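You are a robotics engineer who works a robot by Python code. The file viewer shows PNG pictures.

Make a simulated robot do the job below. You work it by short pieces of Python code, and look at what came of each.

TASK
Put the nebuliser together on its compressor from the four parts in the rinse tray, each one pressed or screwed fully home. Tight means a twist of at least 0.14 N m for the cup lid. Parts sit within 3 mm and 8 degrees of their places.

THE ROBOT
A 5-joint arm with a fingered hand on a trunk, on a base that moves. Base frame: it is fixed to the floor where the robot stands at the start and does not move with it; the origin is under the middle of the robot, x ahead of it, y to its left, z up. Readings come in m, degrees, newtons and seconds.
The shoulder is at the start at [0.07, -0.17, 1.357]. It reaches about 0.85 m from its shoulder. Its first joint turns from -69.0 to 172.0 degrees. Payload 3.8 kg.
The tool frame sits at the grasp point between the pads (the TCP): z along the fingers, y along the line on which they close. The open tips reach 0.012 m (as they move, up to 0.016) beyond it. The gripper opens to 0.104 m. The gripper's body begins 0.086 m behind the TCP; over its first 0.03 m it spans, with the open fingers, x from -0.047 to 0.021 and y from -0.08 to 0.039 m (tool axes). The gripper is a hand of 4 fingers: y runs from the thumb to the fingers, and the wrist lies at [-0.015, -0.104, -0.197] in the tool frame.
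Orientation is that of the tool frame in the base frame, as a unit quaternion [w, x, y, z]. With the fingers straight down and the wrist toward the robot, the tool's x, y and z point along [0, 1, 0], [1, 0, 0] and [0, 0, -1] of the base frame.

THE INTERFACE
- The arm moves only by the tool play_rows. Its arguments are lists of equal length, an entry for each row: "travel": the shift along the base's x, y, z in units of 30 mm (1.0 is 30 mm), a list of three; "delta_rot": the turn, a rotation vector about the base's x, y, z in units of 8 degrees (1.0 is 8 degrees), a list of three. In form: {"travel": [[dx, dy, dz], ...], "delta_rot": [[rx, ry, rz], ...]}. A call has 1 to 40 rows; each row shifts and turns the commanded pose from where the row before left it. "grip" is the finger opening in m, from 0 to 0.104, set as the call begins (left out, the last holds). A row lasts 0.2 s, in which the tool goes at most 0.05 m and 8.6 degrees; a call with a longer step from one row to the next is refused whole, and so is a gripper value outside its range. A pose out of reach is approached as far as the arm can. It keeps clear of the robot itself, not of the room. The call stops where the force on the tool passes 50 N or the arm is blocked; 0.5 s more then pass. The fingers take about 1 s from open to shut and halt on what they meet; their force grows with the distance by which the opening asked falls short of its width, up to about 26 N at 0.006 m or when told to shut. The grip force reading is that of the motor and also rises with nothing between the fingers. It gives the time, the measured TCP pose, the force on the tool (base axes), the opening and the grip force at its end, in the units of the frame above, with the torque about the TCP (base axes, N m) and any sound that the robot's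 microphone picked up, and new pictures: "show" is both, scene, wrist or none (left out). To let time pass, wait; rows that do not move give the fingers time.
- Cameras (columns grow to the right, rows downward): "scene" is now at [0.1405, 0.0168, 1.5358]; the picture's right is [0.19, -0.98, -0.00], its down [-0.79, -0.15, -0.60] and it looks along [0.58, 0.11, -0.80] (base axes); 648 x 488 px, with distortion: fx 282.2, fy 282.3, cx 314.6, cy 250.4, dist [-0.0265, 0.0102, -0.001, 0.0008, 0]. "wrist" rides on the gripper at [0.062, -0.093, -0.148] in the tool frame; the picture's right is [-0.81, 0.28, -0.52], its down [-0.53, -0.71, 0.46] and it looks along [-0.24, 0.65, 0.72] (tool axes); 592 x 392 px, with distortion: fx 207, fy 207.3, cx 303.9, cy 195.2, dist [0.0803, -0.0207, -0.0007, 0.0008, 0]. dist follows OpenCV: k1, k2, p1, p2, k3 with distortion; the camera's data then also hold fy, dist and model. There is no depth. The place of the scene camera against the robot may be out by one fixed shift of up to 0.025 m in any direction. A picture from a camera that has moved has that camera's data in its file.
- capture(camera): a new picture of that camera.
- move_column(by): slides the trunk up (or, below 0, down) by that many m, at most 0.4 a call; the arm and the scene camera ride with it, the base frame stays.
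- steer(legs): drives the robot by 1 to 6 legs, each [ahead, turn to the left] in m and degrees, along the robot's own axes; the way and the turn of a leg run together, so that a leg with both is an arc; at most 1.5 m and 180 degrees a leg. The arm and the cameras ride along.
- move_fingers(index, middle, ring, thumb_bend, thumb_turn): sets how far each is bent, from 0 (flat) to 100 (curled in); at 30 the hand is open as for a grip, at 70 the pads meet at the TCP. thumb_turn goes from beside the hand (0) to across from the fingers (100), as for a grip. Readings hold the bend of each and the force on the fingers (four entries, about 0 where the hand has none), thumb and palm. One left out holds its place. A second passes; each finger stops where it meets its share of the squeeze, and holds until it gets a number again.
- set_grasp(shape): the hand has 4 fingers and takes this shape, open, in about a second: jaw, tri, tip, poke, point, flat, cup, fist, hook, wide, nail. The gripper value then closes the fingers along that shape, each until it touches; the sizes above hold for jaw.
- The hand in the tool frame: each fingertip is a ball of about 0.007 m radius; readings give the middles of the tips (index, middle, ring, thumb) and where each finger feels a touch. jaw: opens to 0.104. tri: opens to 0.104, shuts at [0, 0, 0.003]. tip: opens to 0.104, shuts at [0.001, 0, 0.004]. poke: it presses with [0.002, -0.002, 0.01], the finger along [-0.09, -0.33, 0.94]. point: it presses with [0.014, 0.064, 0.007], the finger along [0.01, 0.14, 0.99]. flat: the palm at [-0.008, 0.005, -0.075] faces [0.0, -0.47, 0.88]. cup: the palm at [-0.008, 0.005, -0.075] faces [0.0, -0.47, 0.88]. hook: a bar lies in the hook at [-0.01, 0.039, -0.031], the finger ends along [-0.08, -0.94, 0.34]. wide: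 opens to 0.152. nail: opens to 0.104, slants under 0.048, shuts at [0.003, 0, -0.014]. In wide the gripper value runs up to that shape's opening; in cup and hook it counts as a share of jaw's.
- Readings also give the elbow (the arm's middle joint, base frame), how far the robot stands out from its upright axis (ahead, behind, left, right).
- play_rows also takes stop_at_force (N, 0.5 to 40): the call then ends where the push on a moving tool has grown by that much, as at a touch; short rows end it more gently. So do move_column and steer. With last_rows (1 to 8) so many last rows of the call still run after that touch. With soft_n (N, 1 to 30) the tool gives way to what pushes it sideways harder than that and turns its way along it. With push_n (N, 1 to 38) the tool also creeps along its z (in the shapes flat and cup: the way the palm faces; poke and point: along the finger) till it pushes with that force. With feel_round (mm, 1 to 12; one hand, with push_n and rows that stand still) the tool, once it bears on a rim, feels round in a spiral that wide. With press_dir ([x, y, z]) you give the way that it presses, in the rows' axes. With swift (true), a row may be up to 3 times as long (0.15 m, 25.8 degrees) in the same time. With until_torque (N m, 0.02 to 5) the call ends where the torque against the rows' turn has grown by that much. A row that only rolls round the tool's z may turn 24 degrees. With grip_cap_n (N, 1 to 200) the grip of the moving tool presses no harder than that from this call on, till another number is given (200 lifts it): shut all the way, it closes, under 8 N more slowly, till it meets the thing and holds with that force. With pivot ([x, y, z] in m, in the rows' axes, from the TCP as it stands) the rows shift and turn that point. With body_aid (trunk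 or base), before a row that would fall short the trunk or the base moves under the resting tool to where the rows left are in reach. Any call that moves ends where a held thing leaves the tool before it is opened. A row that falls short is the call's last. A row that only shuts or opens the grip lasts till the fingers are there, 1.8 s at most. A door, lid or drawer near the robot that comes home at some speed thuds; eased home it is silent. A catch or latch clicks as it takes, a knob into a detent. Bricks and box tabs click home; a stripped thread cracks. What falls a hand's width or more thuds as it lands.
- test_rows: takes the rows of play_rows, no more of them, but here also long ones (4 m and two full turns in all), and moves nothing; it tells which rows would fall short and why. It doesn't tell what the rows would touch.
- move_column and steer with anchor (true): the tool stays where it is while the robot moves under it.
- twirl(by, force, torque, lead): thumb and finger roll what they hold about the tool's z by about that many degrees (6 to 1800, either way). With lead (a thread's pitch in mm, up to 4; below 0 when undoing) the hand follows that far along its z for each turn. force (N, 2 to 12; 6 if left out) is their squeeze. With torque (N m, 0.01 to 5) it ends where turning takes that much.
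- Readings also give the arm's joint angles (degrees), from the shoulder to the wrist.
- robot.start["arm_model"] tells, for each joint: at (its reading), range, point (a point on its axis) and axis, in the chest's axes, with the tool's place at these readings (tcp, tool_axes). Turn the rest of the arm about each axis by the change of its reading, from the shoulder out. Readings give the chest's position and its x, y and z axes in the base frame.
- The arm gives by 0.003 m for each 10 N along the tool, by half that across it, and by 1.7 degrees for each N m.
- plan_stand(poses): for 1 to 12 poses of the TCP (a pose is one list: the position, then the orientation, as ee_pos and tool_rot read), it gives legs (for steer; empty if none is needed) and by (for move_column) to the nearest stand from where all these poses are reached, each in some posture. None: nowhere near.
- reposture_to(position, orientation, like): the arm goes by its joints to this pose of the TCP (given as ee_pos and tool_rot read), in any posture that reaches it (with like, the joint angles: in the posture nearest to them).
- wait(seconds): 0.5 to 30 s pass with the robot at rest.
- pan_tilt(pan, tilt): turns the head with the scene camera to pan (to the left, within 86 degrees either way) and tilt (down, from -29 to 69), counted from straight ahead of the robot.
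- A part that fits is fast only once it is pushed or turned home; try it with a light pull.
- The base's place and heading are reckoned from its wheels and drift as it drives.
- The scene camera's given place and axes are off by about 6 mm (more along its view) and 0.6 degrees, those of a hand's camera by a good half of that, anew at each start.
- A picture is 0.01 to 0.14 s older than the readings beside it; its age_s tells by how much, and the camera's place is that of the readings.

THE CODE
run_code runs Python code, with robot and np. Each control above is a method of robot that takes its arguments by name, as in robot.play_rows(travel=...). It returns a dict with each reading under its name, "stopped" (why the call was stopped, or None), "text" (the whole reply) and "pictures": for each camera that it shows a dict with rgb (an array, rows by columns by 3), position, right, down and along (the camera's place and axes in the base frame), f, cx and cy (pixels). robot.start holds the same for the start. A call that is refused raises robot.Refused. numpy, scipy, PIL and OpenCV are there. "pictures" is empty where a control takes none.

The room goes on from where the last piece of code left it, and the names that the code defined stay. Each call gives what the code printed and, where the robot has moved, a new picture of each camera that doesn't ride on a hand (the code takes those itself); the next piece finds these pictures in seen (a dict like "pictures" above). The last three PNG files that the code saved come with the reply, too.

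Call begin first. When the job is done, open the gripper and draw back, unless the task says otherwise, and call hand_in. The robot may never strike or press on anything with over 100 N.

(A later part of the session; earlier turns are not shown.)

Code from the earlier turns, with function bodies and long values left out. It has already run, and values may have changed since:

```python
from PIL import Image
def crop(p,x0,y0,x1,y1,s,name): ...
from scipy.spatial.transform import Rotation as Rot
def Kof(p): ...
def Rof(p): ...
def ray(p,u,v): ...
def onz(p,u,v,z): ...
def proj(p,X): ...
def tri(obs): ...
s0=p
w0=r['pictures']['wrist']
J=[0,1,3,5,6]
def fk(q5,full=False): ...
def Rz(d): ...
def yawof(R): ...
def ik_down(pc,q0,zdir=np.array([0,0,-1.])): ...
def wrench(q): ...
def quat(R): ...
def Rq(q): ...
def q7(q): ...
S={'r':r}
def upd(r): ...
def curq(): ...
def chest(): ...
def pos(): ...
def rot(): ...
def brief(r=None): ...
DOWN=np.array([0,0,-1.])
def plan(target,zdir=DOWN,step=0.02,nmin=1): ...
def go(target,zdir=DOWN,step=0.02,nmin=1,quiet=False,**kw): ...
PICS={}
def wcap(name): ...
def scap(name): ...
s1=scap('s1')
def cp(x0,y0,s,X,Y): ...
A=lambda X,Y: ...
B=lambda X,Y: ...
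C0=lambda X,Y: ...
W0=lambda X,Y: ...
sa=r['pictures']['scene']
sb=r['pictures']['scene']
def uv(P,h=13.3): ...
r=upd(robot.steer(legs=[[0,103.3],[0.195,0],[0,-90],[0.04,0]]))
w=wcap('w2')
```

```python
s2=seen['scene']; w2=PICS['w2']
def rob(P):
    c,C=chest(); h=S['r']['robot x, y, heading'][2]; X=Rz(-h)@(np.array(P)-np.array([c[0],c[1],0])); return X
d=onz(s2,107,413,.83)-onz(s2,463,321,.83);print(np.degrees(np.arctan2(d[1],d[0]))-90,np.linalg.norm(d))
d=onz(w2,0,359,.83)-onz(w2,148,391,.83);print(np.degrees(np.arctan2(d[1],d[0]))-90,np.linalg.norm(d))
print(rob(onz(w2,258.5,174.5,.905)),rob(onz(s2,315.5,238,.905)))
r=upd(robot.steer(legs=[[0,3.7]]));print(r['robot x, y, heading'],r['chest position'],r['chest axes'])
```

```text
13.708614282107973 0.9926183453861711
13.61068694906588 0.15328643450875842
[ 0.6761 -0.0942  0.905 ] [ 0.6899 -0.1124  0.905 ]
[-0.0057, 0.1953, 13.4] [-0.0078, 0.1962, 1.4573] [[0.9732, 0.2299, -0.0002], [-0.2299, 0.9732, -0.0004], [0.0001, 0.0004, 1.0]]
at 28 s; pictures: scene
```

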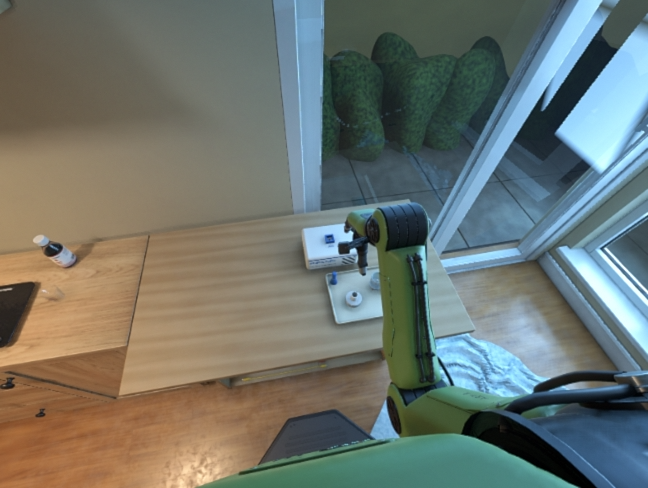

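```python
WO=np.array([-0.0057,0.1953,0]); WH=13.4; WR=Rz(WH)
def w2b(P): return WO+WR@np.array(P,float)
def b2w(P): return WR.T@(np.array(P,float)-WO)
def gow(P,zdir=DOWN,**kw): 
    r=go(w2b(P),WR@np.array(zdir,float),quiet=True,**kw); bw(r); return r
def bw(r=None):
    r=r or S['r']; R=WR.T@Rq(r['tool_rot'])
    print('t',r['time_s'],'W',b2w(r['ee_pos']),'z',R[:,2].round(3),'yaw %.1f'%yawof(R),'F',(WR.T@r['wrist_force']).round(1),'T',(WR.T@r['wrist_torque']).round(2),'w',r['gripper_width'],'ff',r['finger forces'],'q',np.array(r['joint angles'])[J],'chz',r['chest position'][2],'stop',r['stopped'])
    for l in r['text'].split('\n'):
        if l.split(':')[0] not in ('time_s','ee_pos','tool_rot','wrist_force','wrist_torque','gripper_width','finger_force','shape','bend','finger forces','fingertips','joint angles','elbow','trunk travel left (down, up)','robot x, y, heading','stands out','chest position','chest axes','head pan, tilt',"joints allow a turn about the tool's z of"): print('   >>',l)
def toW(p):
    p=dict(p); p['position']=b2w(p['position'])
    for k in('right','down','along'): p[k]=WR.T@np.array(p[k])
    return p
def wcap(name):
    p=toW(robot.capture(camera='wrist')['pictures']['wrist']); p['state']=S['r']; PICS[name]=p; return p
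def scap(name):
    p=toW(robot.capture(camera='scene')['pictures']['scene']); p['state']=S['r']; PICS[name]=p; return p
def wait(s=0.5): 
    return upd(robot.wait(seconds=s))
r=upd(robot.move_column(by=-0.11));bw()
wait();wcap('a1')
for n,P in [('a2',(0.62,-0.154,0.99)),('a3',(0.60,-0.28,0.98)),('a4',(0.46,-0.33,0.97))]:
    gow(P);wait();bw();wcap(n)
def sheet(names,fn,s=1,cols=2):
    ims=[PICS[n]['rgb'] for n in names]
    while len(ims)%cols: ims.append(np.zeros_like(ims[0]))
    im=np.vstack([np.hstack(ims[i:i+cols]) for i in range(0,len(ims),cols)])
    Image.fromarray(im).resize((int(im.shape[1]*s),int(im.shape[0]*s)),Image.BICUBIC).save(fn)
sheet(['a1','a2','a3','a4'],'a.png',1.3)
```

```text
t 29.4 W [ 0.4804 -0.1536  0.9922] z [ 0.  0. -1.] yaw -0.2 F [-1.1  0.6 -0.3] T [ 0.01 -0.04  0.03] w 0.1036 ff [0.1, 0.0, 0.0, 0.1, 0.1, 0.0] q [  9.   -0.1 124.6 -96.5   0. ] chz 1.3481 stop None
t 31.9 W [ 0.6191 -0.1542  0.9914] z [-0.002 -0.001 -1.   ] yaw 0.2 F [ 0.6 -0.1  0.1] T [ 0.05  0.02 -0.01] w 0.1036 ff [0.0, 0.1, 0.0, 0.0, 0.1, 0.0] q [ 29.1  -0.1  92.6 -84.8  -0.3] chz 1.3481 stop None
t 32.4 W [ 0.619  -0.1537  0.9891] z [-0.002 -0.001 -1.   ] yaw 0.2 F [-1.1 -0.7  0.5] T [0.03 0.   0.01] w 0.1036 ff [0.0, 0.1, 0.1, 0.0, 0.0, 0.0] q [ 29.   -0.1  92.6 -84.7  -0.3] chz 1.3481 stop None
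   >> mean force: [0.22, -0.18, 0.3]
t 34.2 W [ 0.6004 -0.2807  0.9804] z [ 0.006 -0.004 -1.   ] yaw -22.8 F [0.4 0.2 0. ] T [-0.01 -0.03  0.04] w 0.1036 ff [0.0, 0.1, 0.0, 0.1, 0.0, 0.0] q [ 25.7  13.8  94.2 -84.9  20.5] chz 1.3481 stop None
t 34.7 W [ 0.6007 -0.281   0.9807] z [ 0.002 -0.004 -1.   ] yaw -22.6 F [-0.3  0.3  1. ] T [-0.   -0.01  0.02] w 0.1036 ff [0.0, 0.1, 0.0, 0.1, 0.0, 0.0] q [ 26.   13.8  93.9 -85.1  20.4] chz 1.3481 stop None
   >> mean force: [0.14, 0.07, -0.11]
t 36.8 W [ 0.4606 -0.3289  0.9709] z [ 0.004 -0.001 -1.   ] yaw -42.6 F [-0.1 -1.2  0. ] T [0.02 0.03 0.02] w 0.1036 ff [0.0, 0.0, 0.0, 0.0, 0.0, 0.1] q [  4.2  26.2 119.8 -96.9  47. ] chz 1.3481 stop None
t 37.3 W [ 0.4606 -0.329   0.9708] z [ 0.004 -0.001 -1.   ] yaw -42.6 F [-0.5  1.5  0.4] T [ 0.02 -0.    0.01] w 0.1036 ff [0.0, 0.0, 0.1, 0.0, 0.0, 0.0] q [  4.3  26.2 119.8 -97.   46.9] chz 1.3481 stop None
   >> mean force: [0.16, 0.27, 0.36]
at 37 s; pictures: scene, a.png
```

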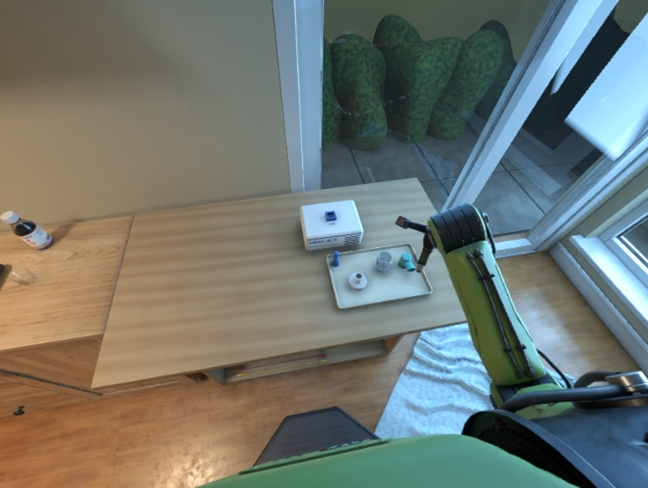

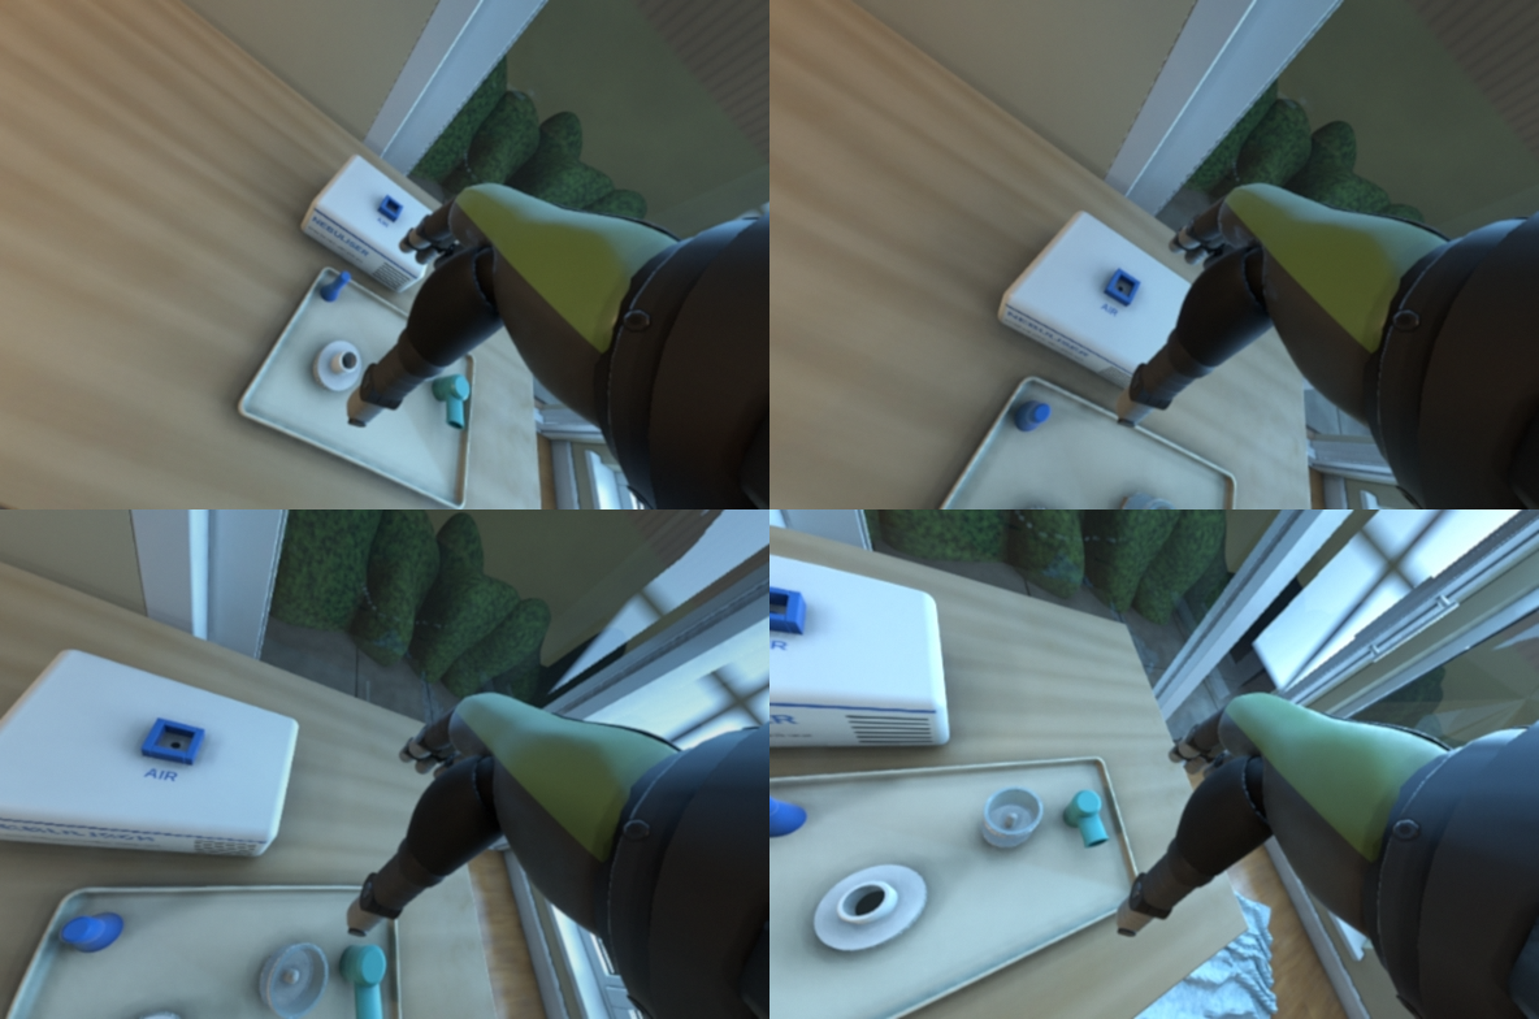

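```python
def multi(items,fn,cols=2,s=6,size=(100,80)):
    ims=[]
    for n,(u,v) in items:
        x0=int(round(u-size[0]/2));y0=int(round(v-size[1]/2))
        im=Image.fromarray(PICS[n]['rgb']).crop((x0,y0,x0+size[0],y0+size[1])).resize((size[0]*s,size[1]*s),Image.BICUBIC)
        ims.append(np.array(im)); print(n,'origin',x0,y0)
    while len(ims)%cols: ims.append(np.zeros_like(ims[0]))
    Image.fromarray(np.vstack([np.hstack(ims[i:i+cols]) for i in range(0,len(ims),cols)])).save(fn)
multi([('a1',(300,160)),('a2',(271,222)),('a3',(133,180)),('a4',(30,80))],'a.png',s=8,size=(70,60))
multi([('a4',(187,237)),('a3',(226,360)),('a4',(243,237)),('a3',(280,360))],'b.png',s=8,size=(70,64))
```

```text
a1 origin 265 130
a2 origin 236 192
a3 origin 98 150
a4 origin -5 50
a4 origin 152 205
a3 origin 191 328
a4 origin 208 205
a3 origin 245 328
at 37 s; pictures: a.png, b.png
```

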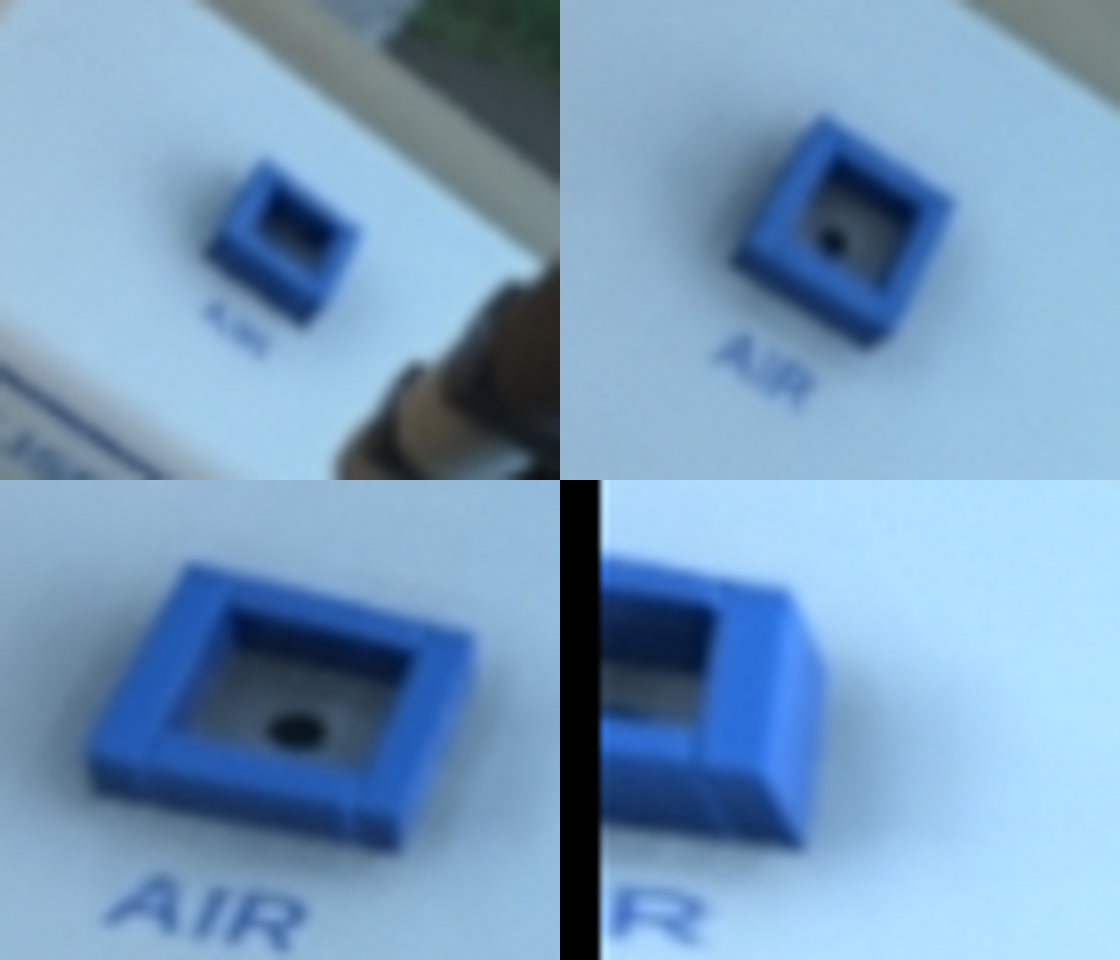

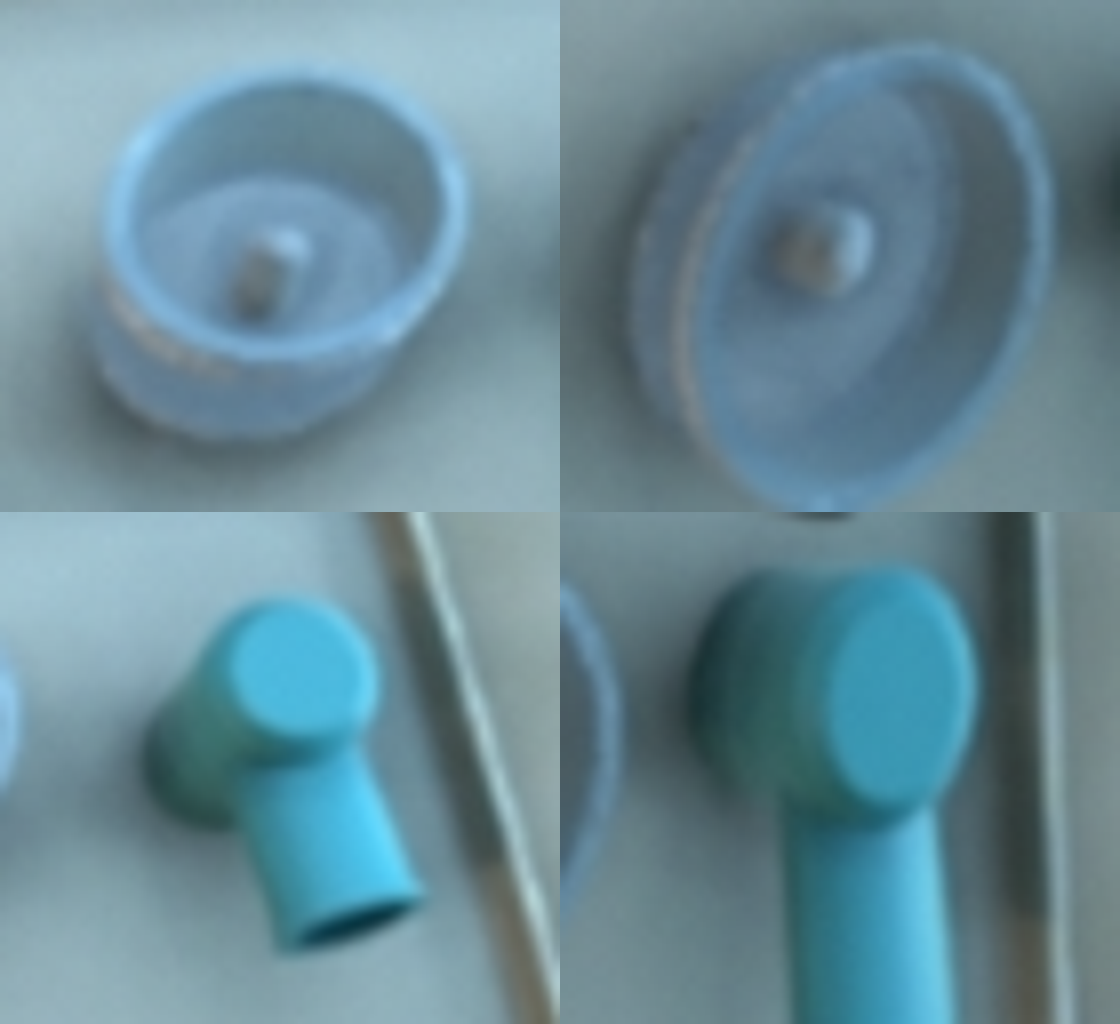

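```python
def ob(n,org,s,X,Y): return (PICS[n],)+cp(org[0],org[1],s,X,Y)
a1=lambda X,Y:ob('a1',(265,130),8,X,Y); a2=lambda X,Y:ob('a2',(236,192),8,X-560,Y); a3=lambda X,Y:ob('a3',(98,150),8,X,Y-480); a4=lambda X,Y:ob('a4',(-5,50),8,X-560,Y-480)
F={'sBL':[a1(265,157),a2(824,113),a3(189,561)],'sBR':[a1(362,231),a2(957,201),a3(477,634),a4(789,591)],'sFRb':[a1(304,327),a2(872,350),a3(399,853),a4(803,850)],'sFLb':[a1(205,256),a2(729,264),a3(92,794)],'dot':[a2(832,242),a3(297,731)],'iBR':[a1(337,235),a2(922,207),a3(415,655),a4(716,606)],
'jet':[ob('a4',(152,205),8,281,248),ob('a3',(191,328),8,836-560,248)],'mtop':[ob('a4',(208,205),8,298,670-512),ob('a3',(245,328),8,893-560,696-512)]}
for k,o in F.items(): print(k,tri(o))
def pitch(d): return np.array([np.sin(np.radians(d)),0,-np.cos(np.radians(d))])
gow((0.44,-0.33,0.96),pitch(30));wait();wcap('a5')
crop(PICS['a5'],0,0,592,392,2,'w.png')
```

```text
sBL (array([ 0.6845, -0.1289,  0.9003]), [array([ 0.2, -0.1]), array([-0.4,  0.1]), array([ 0.3, -0. ])])
sBR (array([ 0.6846, -0.157 ,  0.8991]), [array([0.2, 0. ]), array([-0.3, -0.1]), array([ 0.5, -0.1]), array([-0.6,  0.2])])
sFRb (array([ 0.6566, -0.1561,  0.8896]), [array([0.2, 0.3]), array([-0.5,  0. ]), array([ 0.7, -0.3]), array([-1.1, -0.4])])
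sFLb (array([ 0.6559, -0.1282,  0.8917]), [array([ 0.1, -0.2]), array([-0.4,  0.1]), array([0.6, 0.1])])
dot (array([ 0.6696, -0.1422,  0.8911]), [array([-0. ,  0.1]), array([ 0. , -0.1])])
iBR (array([ 0.6799, -0.1519,  0.8986]), [array([ 0.3, -0.3]), array([-0.2,  0.1]), array([ 0.7, -0.2]), array([-0.5,  1. ])])
jet (array([ 0.5126, -0.2581,  0.8594]), [array([-1.2,  0.6]), array([ 1.3, -0.6])])
mtop (array([ 0.5113, -0.3225,  0.865 ]), [array([-0.6,  0.4]), array([ 0.8, -0.3])])
t 42.2 W [ 0.4406 -0.3302  0.9581] z [ 0.492  0.005 -0.87 ] yaw 15.8 F [-0.3  0.3  0.7] T [ 0.05 -0.    0.02] w 0.1036 ff [0.0, 0.1, 0.0, 0.0, 0.0, 0.0] q [-30.   56.4 116.  -15.8  45. ] chz 1.3481 stop None
at 43 s; pictures: scene, w.png
```

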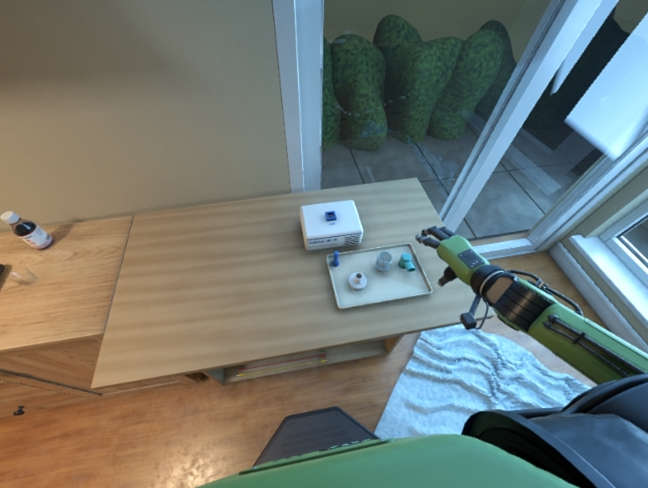

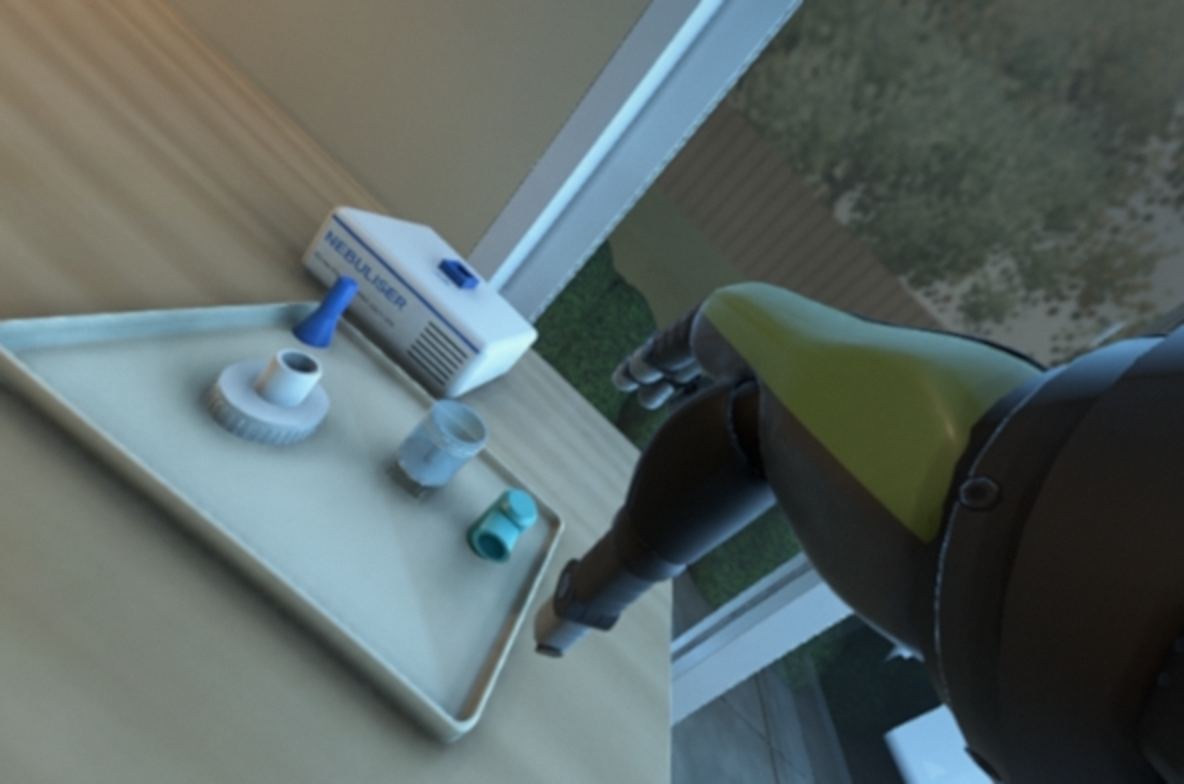

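```python
crop(PICS['a5'],180,190,280,290,10,'a.png')
CAMP=np.array([0.062,-0.093,-0.148])
def preview(P,zd):
    tr,dr,q=plan(w2b(P),WR@zd); c,C=chest(); p,R,pts,_=fk(q,True)
    Rw=WR.T@C@R; f=lambda x:b2w(c+C@x)
    cam=np.array(P)+Rw@CAMP; d=cam-np.array([0.513,-0.258,0.83])
    print(P,'q',q.round(0),'yaw %.0f'%yawof(Rw),'cam',cam.round(3),'thumb',(np.array(P)+Rw@[0,-.065,.005]).round(3),'elb',f(pts[2]).round(2),'wr',f(pts[3]).round(2),'dist %.3f el %.0f'%(np.linalg.norm(d),np.degrees(np.arcsin(d[2]/np.linalg.norm(d)))))
for P,pt in [((0.52,-0.40,0.92),40),((0.54,-0.40,0.92),45),((0.55,-0.40,0.925),50),((0.45,-0.3,0.93),45),((0.56,-0.42,0.91),35)]:
    try: preview(P,pitch(pt))
    except Exception as e: print(P,e)
```

```text
(0.52, -0.4, 0.92) q [-12.  40.  89.  -1.  41.] yaw -2 cam [ 0.355 -0.335  0.975] thumb [ 0.473 -0.398  0.874] elb [ 0.04 -0.39  1.09] wr [ 0.31 -0.41  1.  ] dist 0.228 el 40
(0.54, -0.4, 0.92) q [-8. 37. 83.  7. 37.] yaw -1 cam [ 0.37  -0.337  0.959] thumb [ 0.498 -0.399  0.871] elb [ 0.06 -0.37  1.07] wr [ 0.33 -0.41  0.99] dist 0.208 el 38
(0.55, -0.4, 0.925) q [-5. 35. 78. 15. 33.] yaw 4 cam [ 0.375 -0.342  0.947] thumb [ 0.512 -0.403  0.872] elb [ 0.07 -0.37  1.07] wr [ 0.33 -0.42  0.97] dist 0.199 el 36
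(0.45, -0.3, 0.93) q [-26.  38. 105.   5.  20.] yaw 27 cam [ 0.269 -0.274  0.958] thumb [ 0.41  -0.322  0.883] elb [-0.02 -0.38  1.09] wr [ 0.24 -0.35  1.  ] dist 0.276 el 28
(0.56, -0.42, 0.91) q [ -2.  35.  85. -16.  49.] yaw -24 cam [ 0.421 -0.33   0.994] thumb [ 0.513 -0.397  0.871] elb [ 0.08 -0.37  1.07] wr [ 0.36 -0.4   1.01] dist 0.201 el 55
at 43 s; pictures: a.png
```

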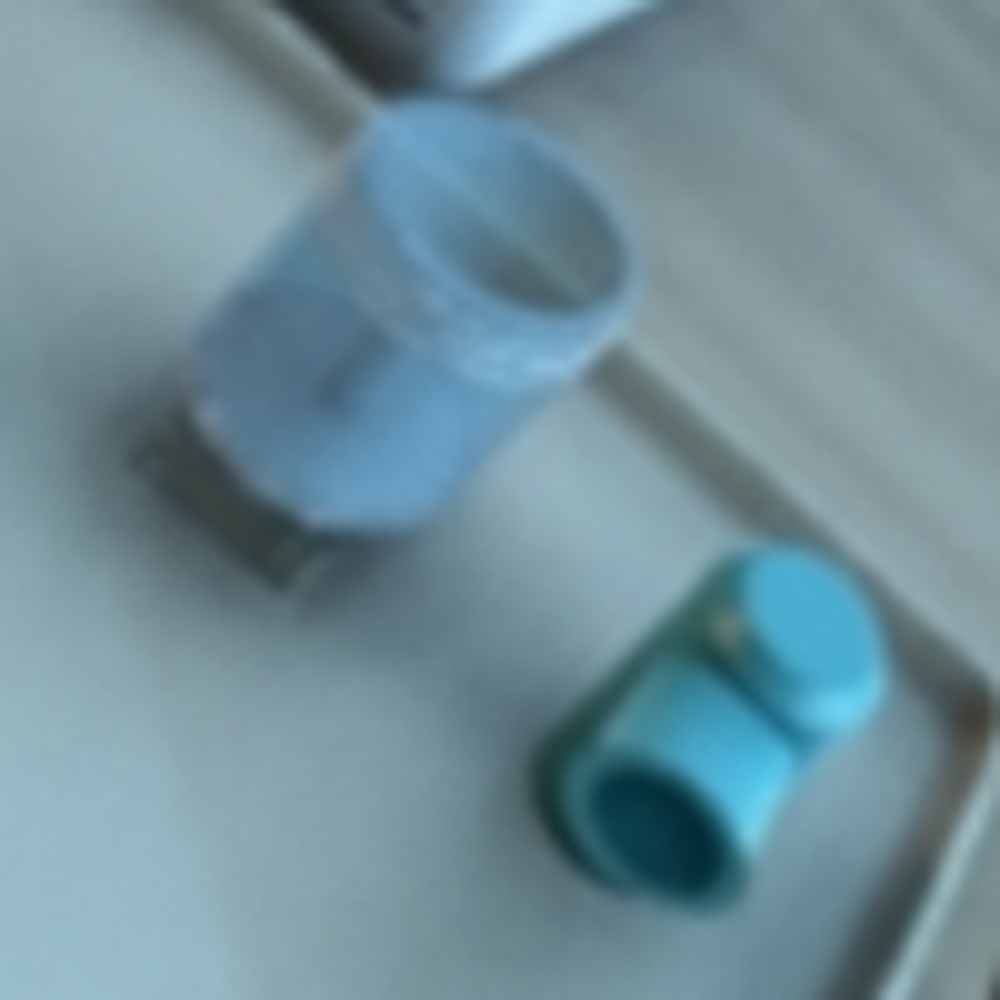

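```python
gow((0.52,-0.41,0.955),pitch(45));
gow((0.55,-0.41,0.92),pitch(50));wait();wcap('a6')
gow((0.59,-0.42,0.92),pitch(55));wait();wcap('a7')
sheet(['a6','a7'],'w.png',2,cols=1)
```

```text
t 42.9 W [ 0.4406 -0.3306  0.9579] z [ 0.492  0.005 -0.87 ] yaw 15.8 F [-0.   0.3  0. ] T [-0.01 -0.01  0.01] w 0.1036 ff [0.0, 0.1, 0.1, 0.0, 0.0, 0.0] q [-30.   56.4 115.9 -15.6  44.9] chz 1.3481 stop None
   >> out of reach, approached as far as the arm can: row 1 (row 1: the arm can't take that pose from this posture; short by 0.019 m and 3.0 degrees)
t 45.1 W [ 0.5514 -0.4118  0.9229] z [ 0.762 -0.004 -0.647] yaw 3.0 F [ 0.3 -0.1  0.3] T [ 0.    0.   -0.01] w 0.1036 ff [0.0, 0.0, 0.0, 0.0, 0.0, 0.0] q [-5.  36.4 76.1 15.9 34.7] chz 1.3481 stop None
t 46.5 W [ 0.5883 -0.4183  0.9191] z [ 0.821  0.009 -0.571] yaw -5.3 F [-0.6 -0.1 -0.5] T [-0.    0.03  0.02] w 0.1036 ff [0.0, 0.0, 0.0, 0.1, 0.1, 0.0] q [ 4.3 31.6 62.9 24.4 34.2] chz 1.3481 stop None
at 47 s; pictures: scene, w.png
```

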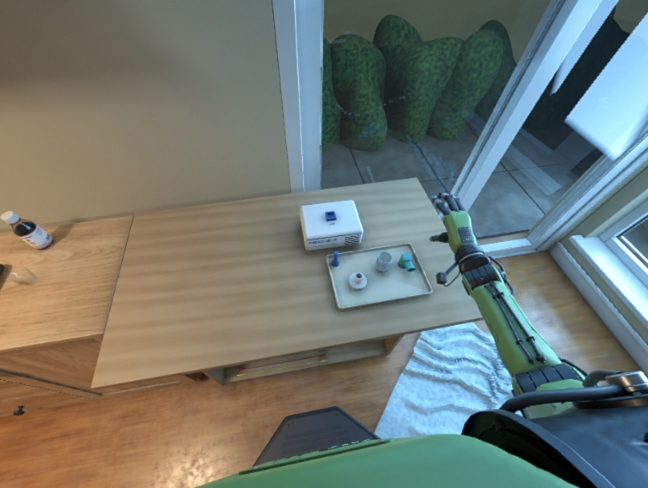

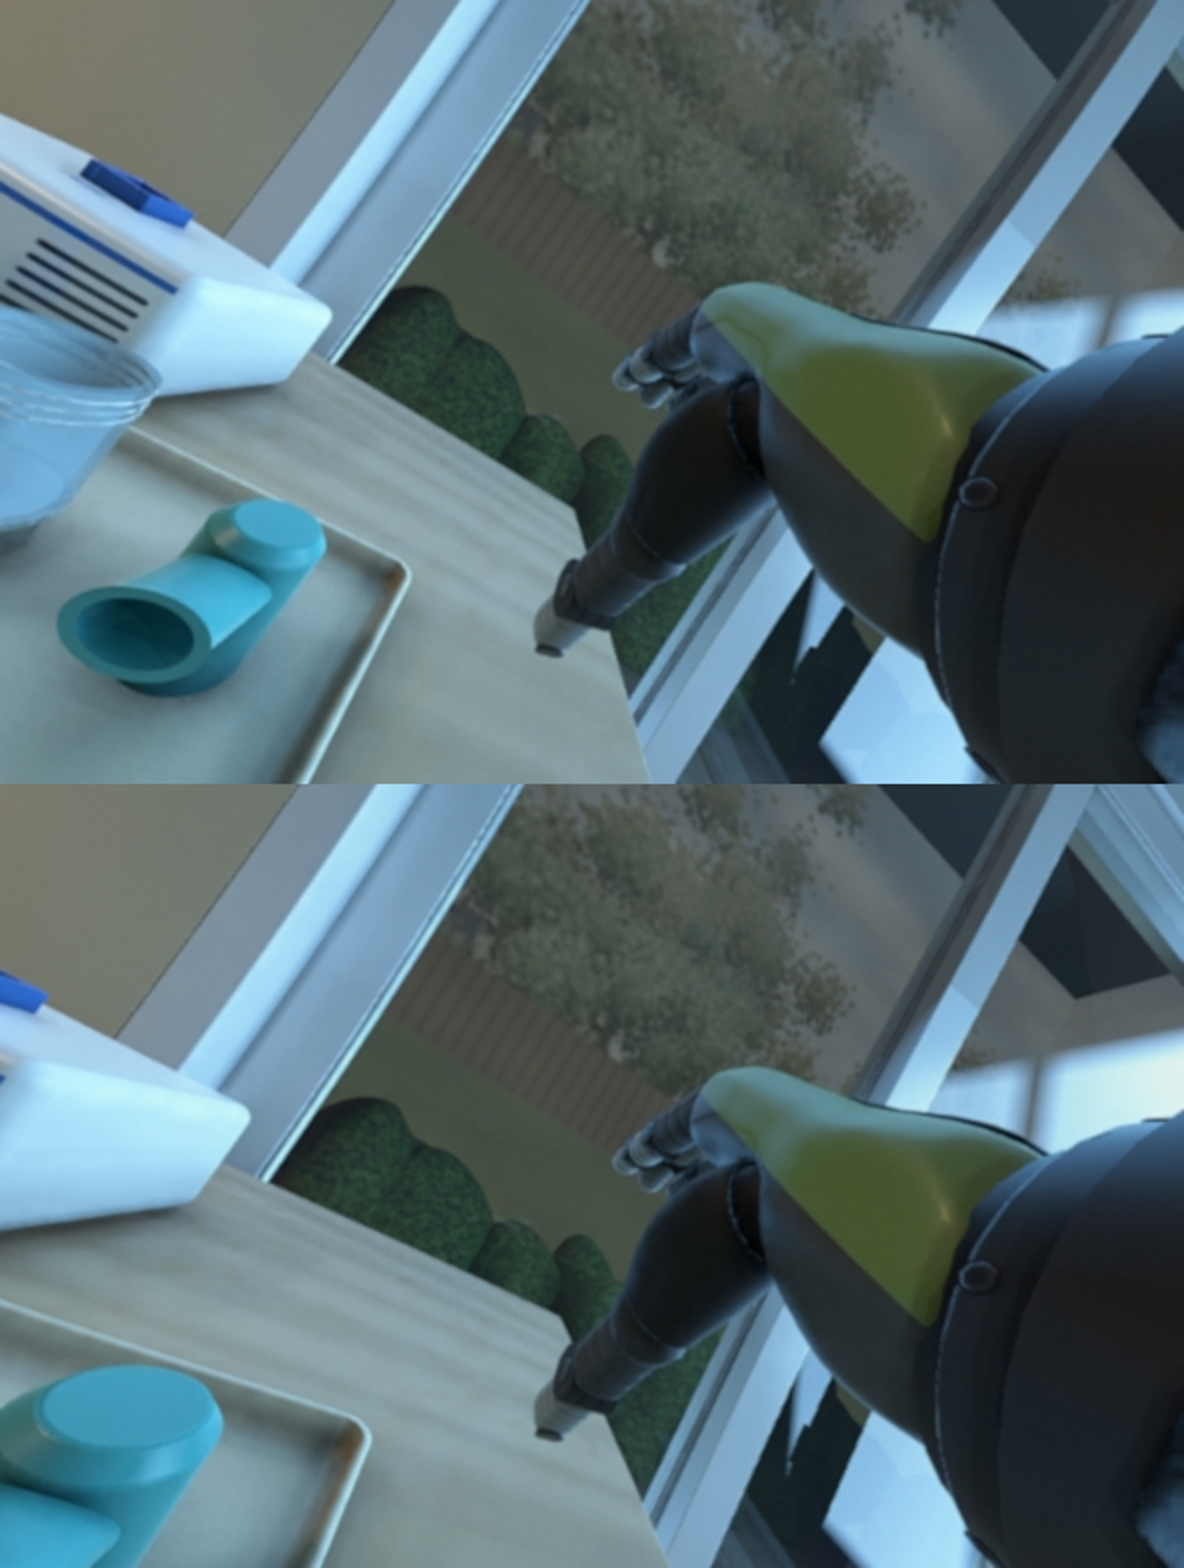

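```python
def gow(P,zdir=DOWN,check=True,**kw):
    if check:
        tr,dr,q=plan(w2b(P),WR@np.array(zdir,float),kw.get('step',0.02),kw.get('nmin',1))
        t=robot.test_rows(travel=tr,delta_rot=dr)['text']
        if 'would fall short' in t: raise Exception(t)
    r=go(w2b(P),WR@np.array(zdir,float),quiet=True,**kw); bw(r)
    if 'out of reach' in r['text']: raise Exception('short')
    return r
# camera pose in tool frame
def camtool(p):
    st=p['state']; R=WR.T@Rq(st['tool_rot']); return R.T@(p['position']-b2w(st['ee_pos'])),R.T@Rof(p)
print(camtool(PICS['a6']),camtool(PICS['a2']))
CAMP,CAMR=camtool(PICS['a2'])
def fakecam(P,Rw):
    p=dict(PICS['a2']); p['position']=np.array(P)+Rw@CAMP; M=Rw@CAMR; p['right'],p['down'],p['along']=M.T; return p
def preview(P,zd,T=[0.513,-0.258,0.83]):
    tr,dr,q=plan(w2b(P),WR@zd); c,C=chest(); p,R,pts,_=fk(q,True)
    Rw=WR.T@C@R; f=lambda x:b2w(c+C@x)
    cam=np.array(P)+Rw@CAMP; d=cam-np.array(T)
    print(P,'q',q.round(0),'yaw %.0f'%yawof(Rw),'cam',cam.round(3),'thumb',(np.array(P)+Rw@[0,-.065,.005]).round(3),'wr',f(pts[3]).round(2),'dist %.3f el %.0f'%(np.linalg.norm(d),np.degrees(np.arcsin(d[2]/np.linalg.norm(d)))),proj(fakecam(P,Rw),T).round(0))
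for P,pt in [((0.52,-0.39,0.92),48),((0.51,-0.38,0.925),50),((0.50,-0.38,0.92),55),((0.49,-0.38,0.91),50),((0.52,-0.36,0.935),50)]:
    try: preview(P,pitch(pt))
    except Exception as e: print(P,e)
```

```text
(array([ 0.0626, -0.0946, -0.1469]), array([[-0.81  , -0.5337, -0.2431],
       [ 0.277 , -0.7135,  0.6436],
       [-0.5169,  0.454 ,  0.7257]])) (array([ 0.0611, -0.0923, -0.1469]), array([[-0.8105, -0.5333, -0.2423],
       [ 0.2761, -0.7126,  0.645 ],
       [-0.5166,  0.4559,  0.7248]]))
(0.52, -0.39, 0.92) q [-11.  38.  83.  14.  32.] yaw 11 cam [ 0.344 -0.341  0.944] thumb [ 0.481 -0.399  0.869] wr [ 0.31 -0.42  0.98] dist 0.220 el 31 [[ 76. 227.]]
(0.51, -0.38, 0.925) q [-13.  39.  85.  18.  28.] yaw 19 cam [ 0.331 -0.34   0.94 ] thumb [ 0.473 -0.394  0.873] wr [ 0.3  -0.42  0.98] dist 0.228 el 29 [[102. 223.]]
(0.5, -0.38, 0.92) q [-13.  38.  80.  28.  22.] yaw 29 cam [ 0.319 -0.35   0.917] thumb [ 0.469 -0.4    0.866] wr [ 0.28 -0.43  0.96] dist 0.232 el 22 [[118. 205.]]
(0.49, -0.38, 0.91) q [-16.  39.  83.  22.  25.] yaw 23 cam [ 0.31  -0.345  0.924] thumb [ 0.454 -0.397  0.859] wr [ 0.28 -0.42  0.96] dist 0.240 el 23 [[141. 201.]]
(0.52, -0.36, 0.935) q [-13.  37.  89.  13.  27.] yaw 17 cam [ 0.342 -0.317  0.951] thumb [ 0.483 -0.372  0.883] wr [ 0.3  -0.39  0.99] dist 0.218 el 34 [[102. 259.]]
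at 47 s; pictures: none, as the robot has not moved
```

```python
gow((0.52,-0.395,0.92),pitch(50));wait();wcap('a8')
gow((0.50,-0.385,0.92),pitch(55));wait();wcap('a9')
sheet(['a8','a9'],'w.png',1.5,cols=1)
multi([(n,proj(PICS[n],[0.513,-0.258,0.85])[0]) for n in ('a8','a9')],'a.png',s=7,size=(110,110))
```

```text
t 48.4 W [ 0.5215 -0.3933  0.9181] z [ 0.764  0.001 -0.645] yaw 13.9 F [-0.8 -0.7 -0.4] T [ 0.01 -0.01  0.03] w 0.1036 ff [0.0, 0.0, 0.1, 0.0, 0.0, 0.0] q [-10.6  38.   80.6  18.4  30.4] chz 1.3484 stop None
Traceback (most recent call last):
  File "code19", line 3, in <module>
    gow((0.50,-0.385,0.92),pitch(55));wait();wcap('a9')
    ~~~^^^^^^^^^^^^^^^^^^^^^^^^^^^^^^
  File "code18", line 6, in gow
    if 'would fall short' in t: raise Exception(t)
                                ^^^^^^^^^^^^^^^^^^
Exception: would fall short: row 1 (row 1: the arm can't take that pose from this posture; short by 0.008 m and 2.0 degrees; no clear posture reaches the last pose from here; it does with the tool turned by [6.0, -13.0, 4.0] degrees about the base axes; with body_aid the robot looks for a place from which the rows are in reach)
fingertips at the last pose, as now bent (base frame): [[0.595, -0.035, 0.964], [0.603, -0.049, 0.969], [0.606, -0.065, 0.975], [0.543, -0.089, 0.875]]
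at 49 s; pictures: scene
```

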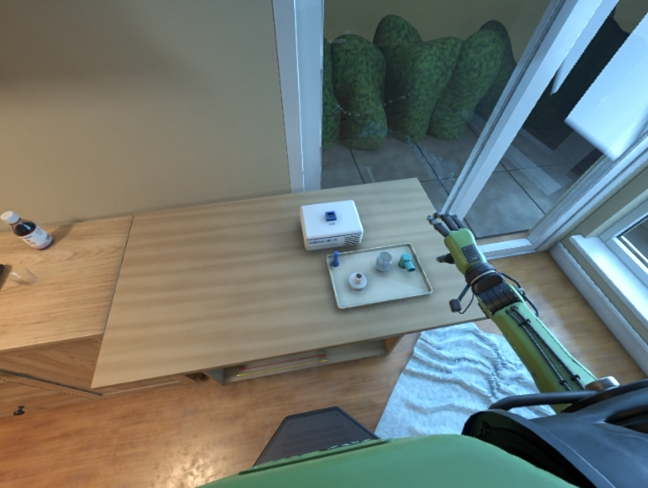

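```python
multi([(n,proj(PICS[n],[0.513,-0.258,0.85])[0]) for n in ('a8',)],'a.png',s=8,size=(130,120),cols=1)
t=robot.test_rows(travel=[[0,0,0]],delta_rot=[[0,0,0]]);print(t)
print(pos()+np.array(S['r']['fingertips'])@rot().T)
c,C=chest();p,R=fk(curq());print(c+C@p,pos(),np.degrees(Rot.from_matrix(C@R@rot().T).as_rotvec()))
```

```text
a8 origin 29 136
{'stopped': None, 'text': 'every row is in reach\nfingertips at the last pose, as now bent (base frame): [[0.625, -0.045, 0.962], [0.632, -0.061, 0.964], [0.634, -0.077, 0.968], [0.558, -0.086, 0.874]]', 'every row is in reach': '', 'fingertips at the last pose, as now bent (base frame)': [[0.625, -0.045, 0.962], [0.632, -0.061, 0.964], [0.634, -0.077, 0.968], [0.558, -0.086, 0.874]], 'pictures': {}}
[[ 0.6257 -0.0431  0.9592]
 [ 0.6334 -0.0584  0.9612]
 [ 0.6352 -0.0755  0.966 ]
 [ 0.5587 -0.084   0.8733]]
[ 0.5921 -0.0667  0.9203] [ 0.5923 -0.0667  0.918 ] [ 0.0594  0.053  -0.129 ]
at 49 s; pictures: scene, a.png
```

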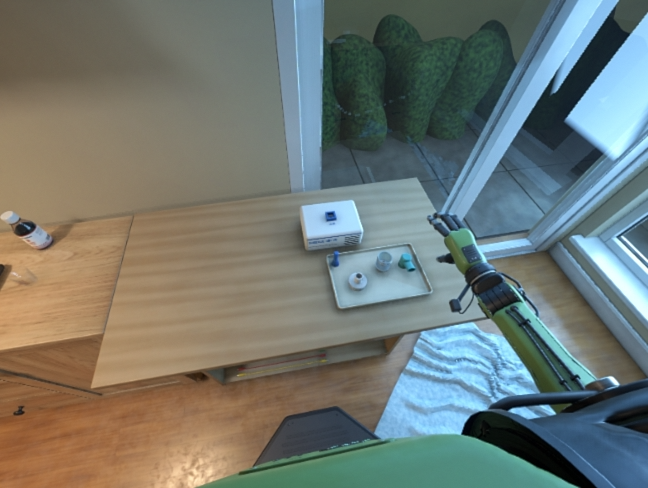

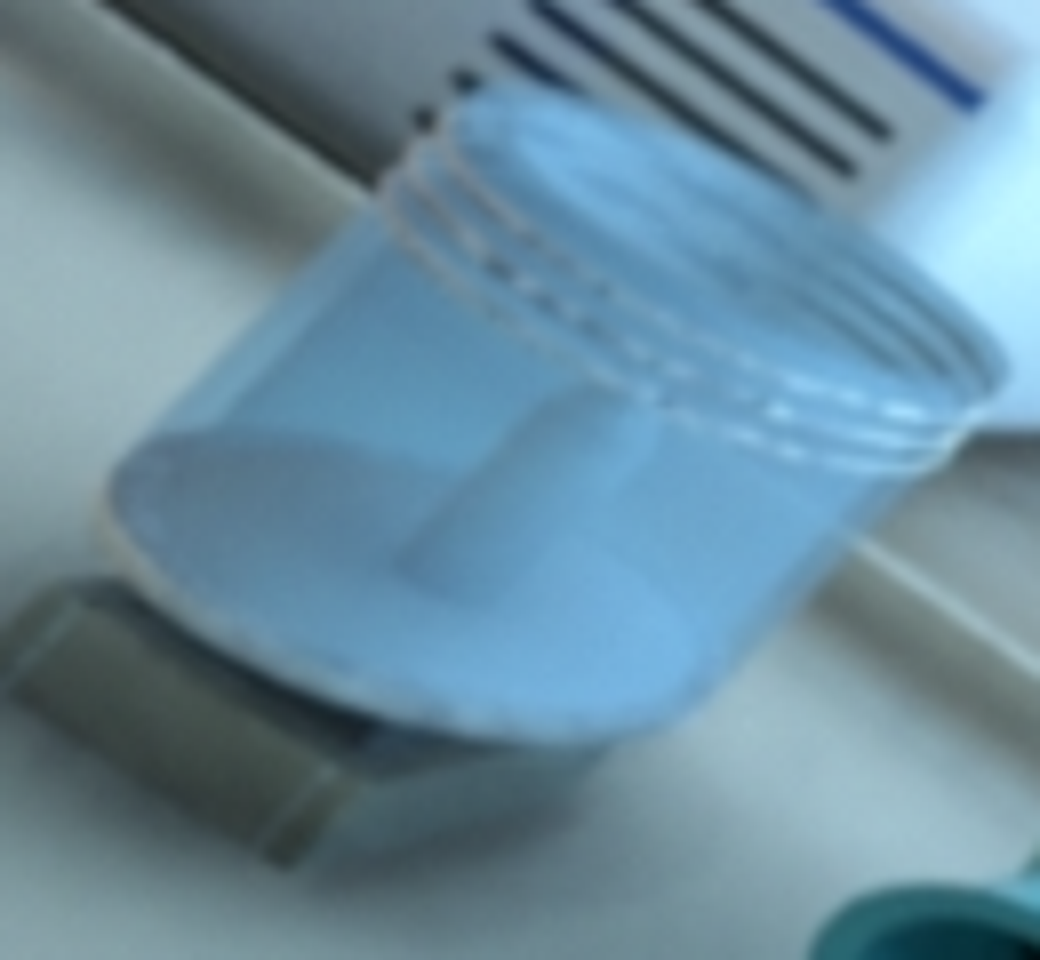

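```python
a8=lambda X,Y:ob('a8',(29,136),8,X,Y); a5=lambda X,Y:ob('a5',(180,190),10,X,Y)
print(tri([a8(290,868),a5(285,590)]))
for z in (0.82,0.825,0.83):
    P=onz(*a8(290,868),z); L=onz(*a8(0,685),z); Q=onz(*a8(560,790),z); L5=onz(*a5(130,462),z);P5=onz(*a5(285,590),z)
    print(z,P,L,Q,np.degrees(np.arctan2(*(L-P)[1::-1]))-90,np.degrees(np.arctan2(*(Q-P)[1::-1])),P5,L5,np.degrees(np.arctan2(*(L5-P5)[1::-1]))-90)
crop(PICS['a8'],0,0,592,392,2,'w.png')
crop(PICS['a5'],90,120,200,230,9,'a.png')
```

```text
(array([ 0.5   , -0.2718,  0.8228]), [array([ 0.1, -0. ]), array([-0.,  0.])])
0.82 [ 0.5039 -0.2699  0.82  ] [ 0.5038 -0.2462  0.82  ] [ 0.5297 -0.2698  0.82  ] 0.055238077614461645 0.3338488494650794 [ 0.5031 -0.2715  0.82  ] [ 0.5026 -0.2459  0.82  ] 1.2148017541401401
0.825 [ 0.4969 -0.2733  0.825 ] [ 0.4969 -0.2505  0.825 ] [ 0.5217 -0.2731  0.825 ] 0.05523807761433375 0.33384884946510124 [ 0.4978 -0.272   0.825 ] [ 0.4973 -0.2469  0.825 ] 1.2148017541399412
0.83 [ 0.49   -0.2766  0.83  ] [ 0.49   -0.2549  0.83  ] [ 0.5137 -0.2764  0.83  ] 0.05523807761433375 0.3338488494651244 [ 0.4925 -0.2725  0.83  ] [ 0.492 -0.248  0.83 ] 1.2148017541399838
at 49 s; pictures: w.png, a.png
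```

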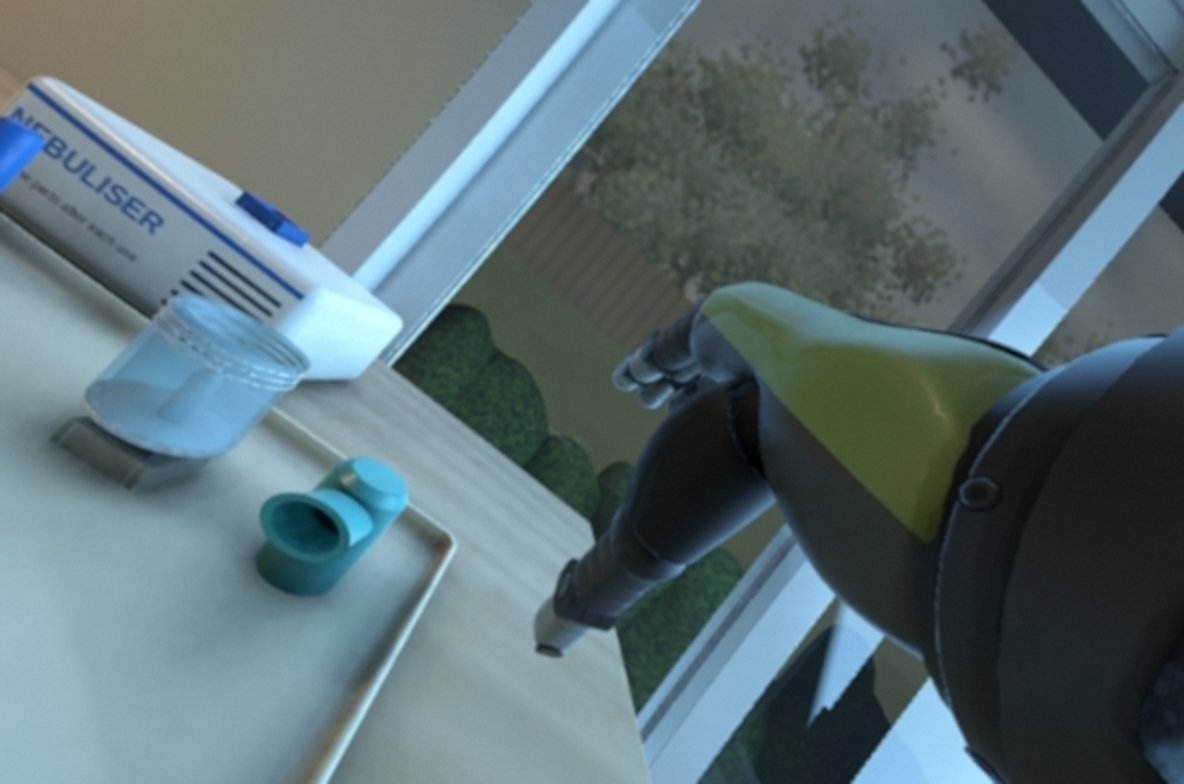

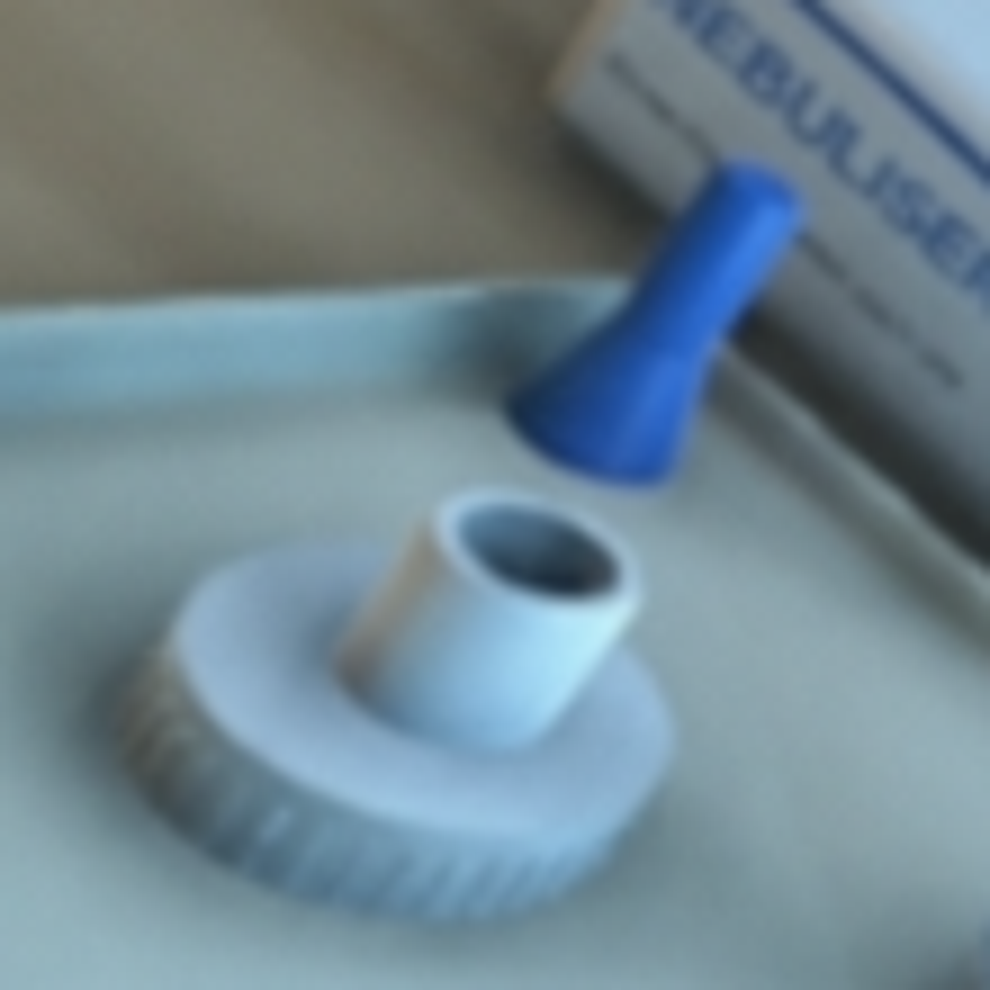

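```python
names=['a1','a2','a3','a4','a5','a6','a8']
def multiP(names,P,fn,s=8,size=(48,40),cols=4):
    it=[(n,proj(PICS[n],P)[0]) for n in names]
    ims=[];org={}
    for i,(n,(u,v)) in enumerate(it):
        x0=int(round(u-size[0]/2));y0=int(round(v-size[1]/2))
        im=Image.fromarray(PICS[n]['rgb']).crop((x0,y0,x0+size[0],y0+size[1])).resize((size[0]*s,size[1]*s),Image.BICUBIC)
        ims.append(np.array(im)); org[n]=(x0-(i%cols)*size[0],y0-(i//cols)*size[1])
    while len(ims)%cols: ims.append(np.zeros_like(ims[0]))
    Image.fromarray(np.vstack([np.hstack(ims[i:i+cols]) for i in range(0,len(ims),cols)])).save(fn)
    return lambda n,X,Y:(n,)+cp(org[n][0],org[n][1],s,X,Y)
P=tri([a8(980,105),ob('a4',(0,0),1.3,937-770,711-510)]);print(P)
g1=multiP(names,P[0]+[0,0.005,-0.012],'a.png',size=(50,50),s=7)
g2=multiP(names,[0.670,-0.142,0.895],'b.png',size=(60,50),s=6)
```

```text
(array([ 0.6056, -0.219 ,  0.8786]), [array([0.5, 0.2]), array([-0.4,  0.2])])
at 49 s; pictures: a.png, b.png
```

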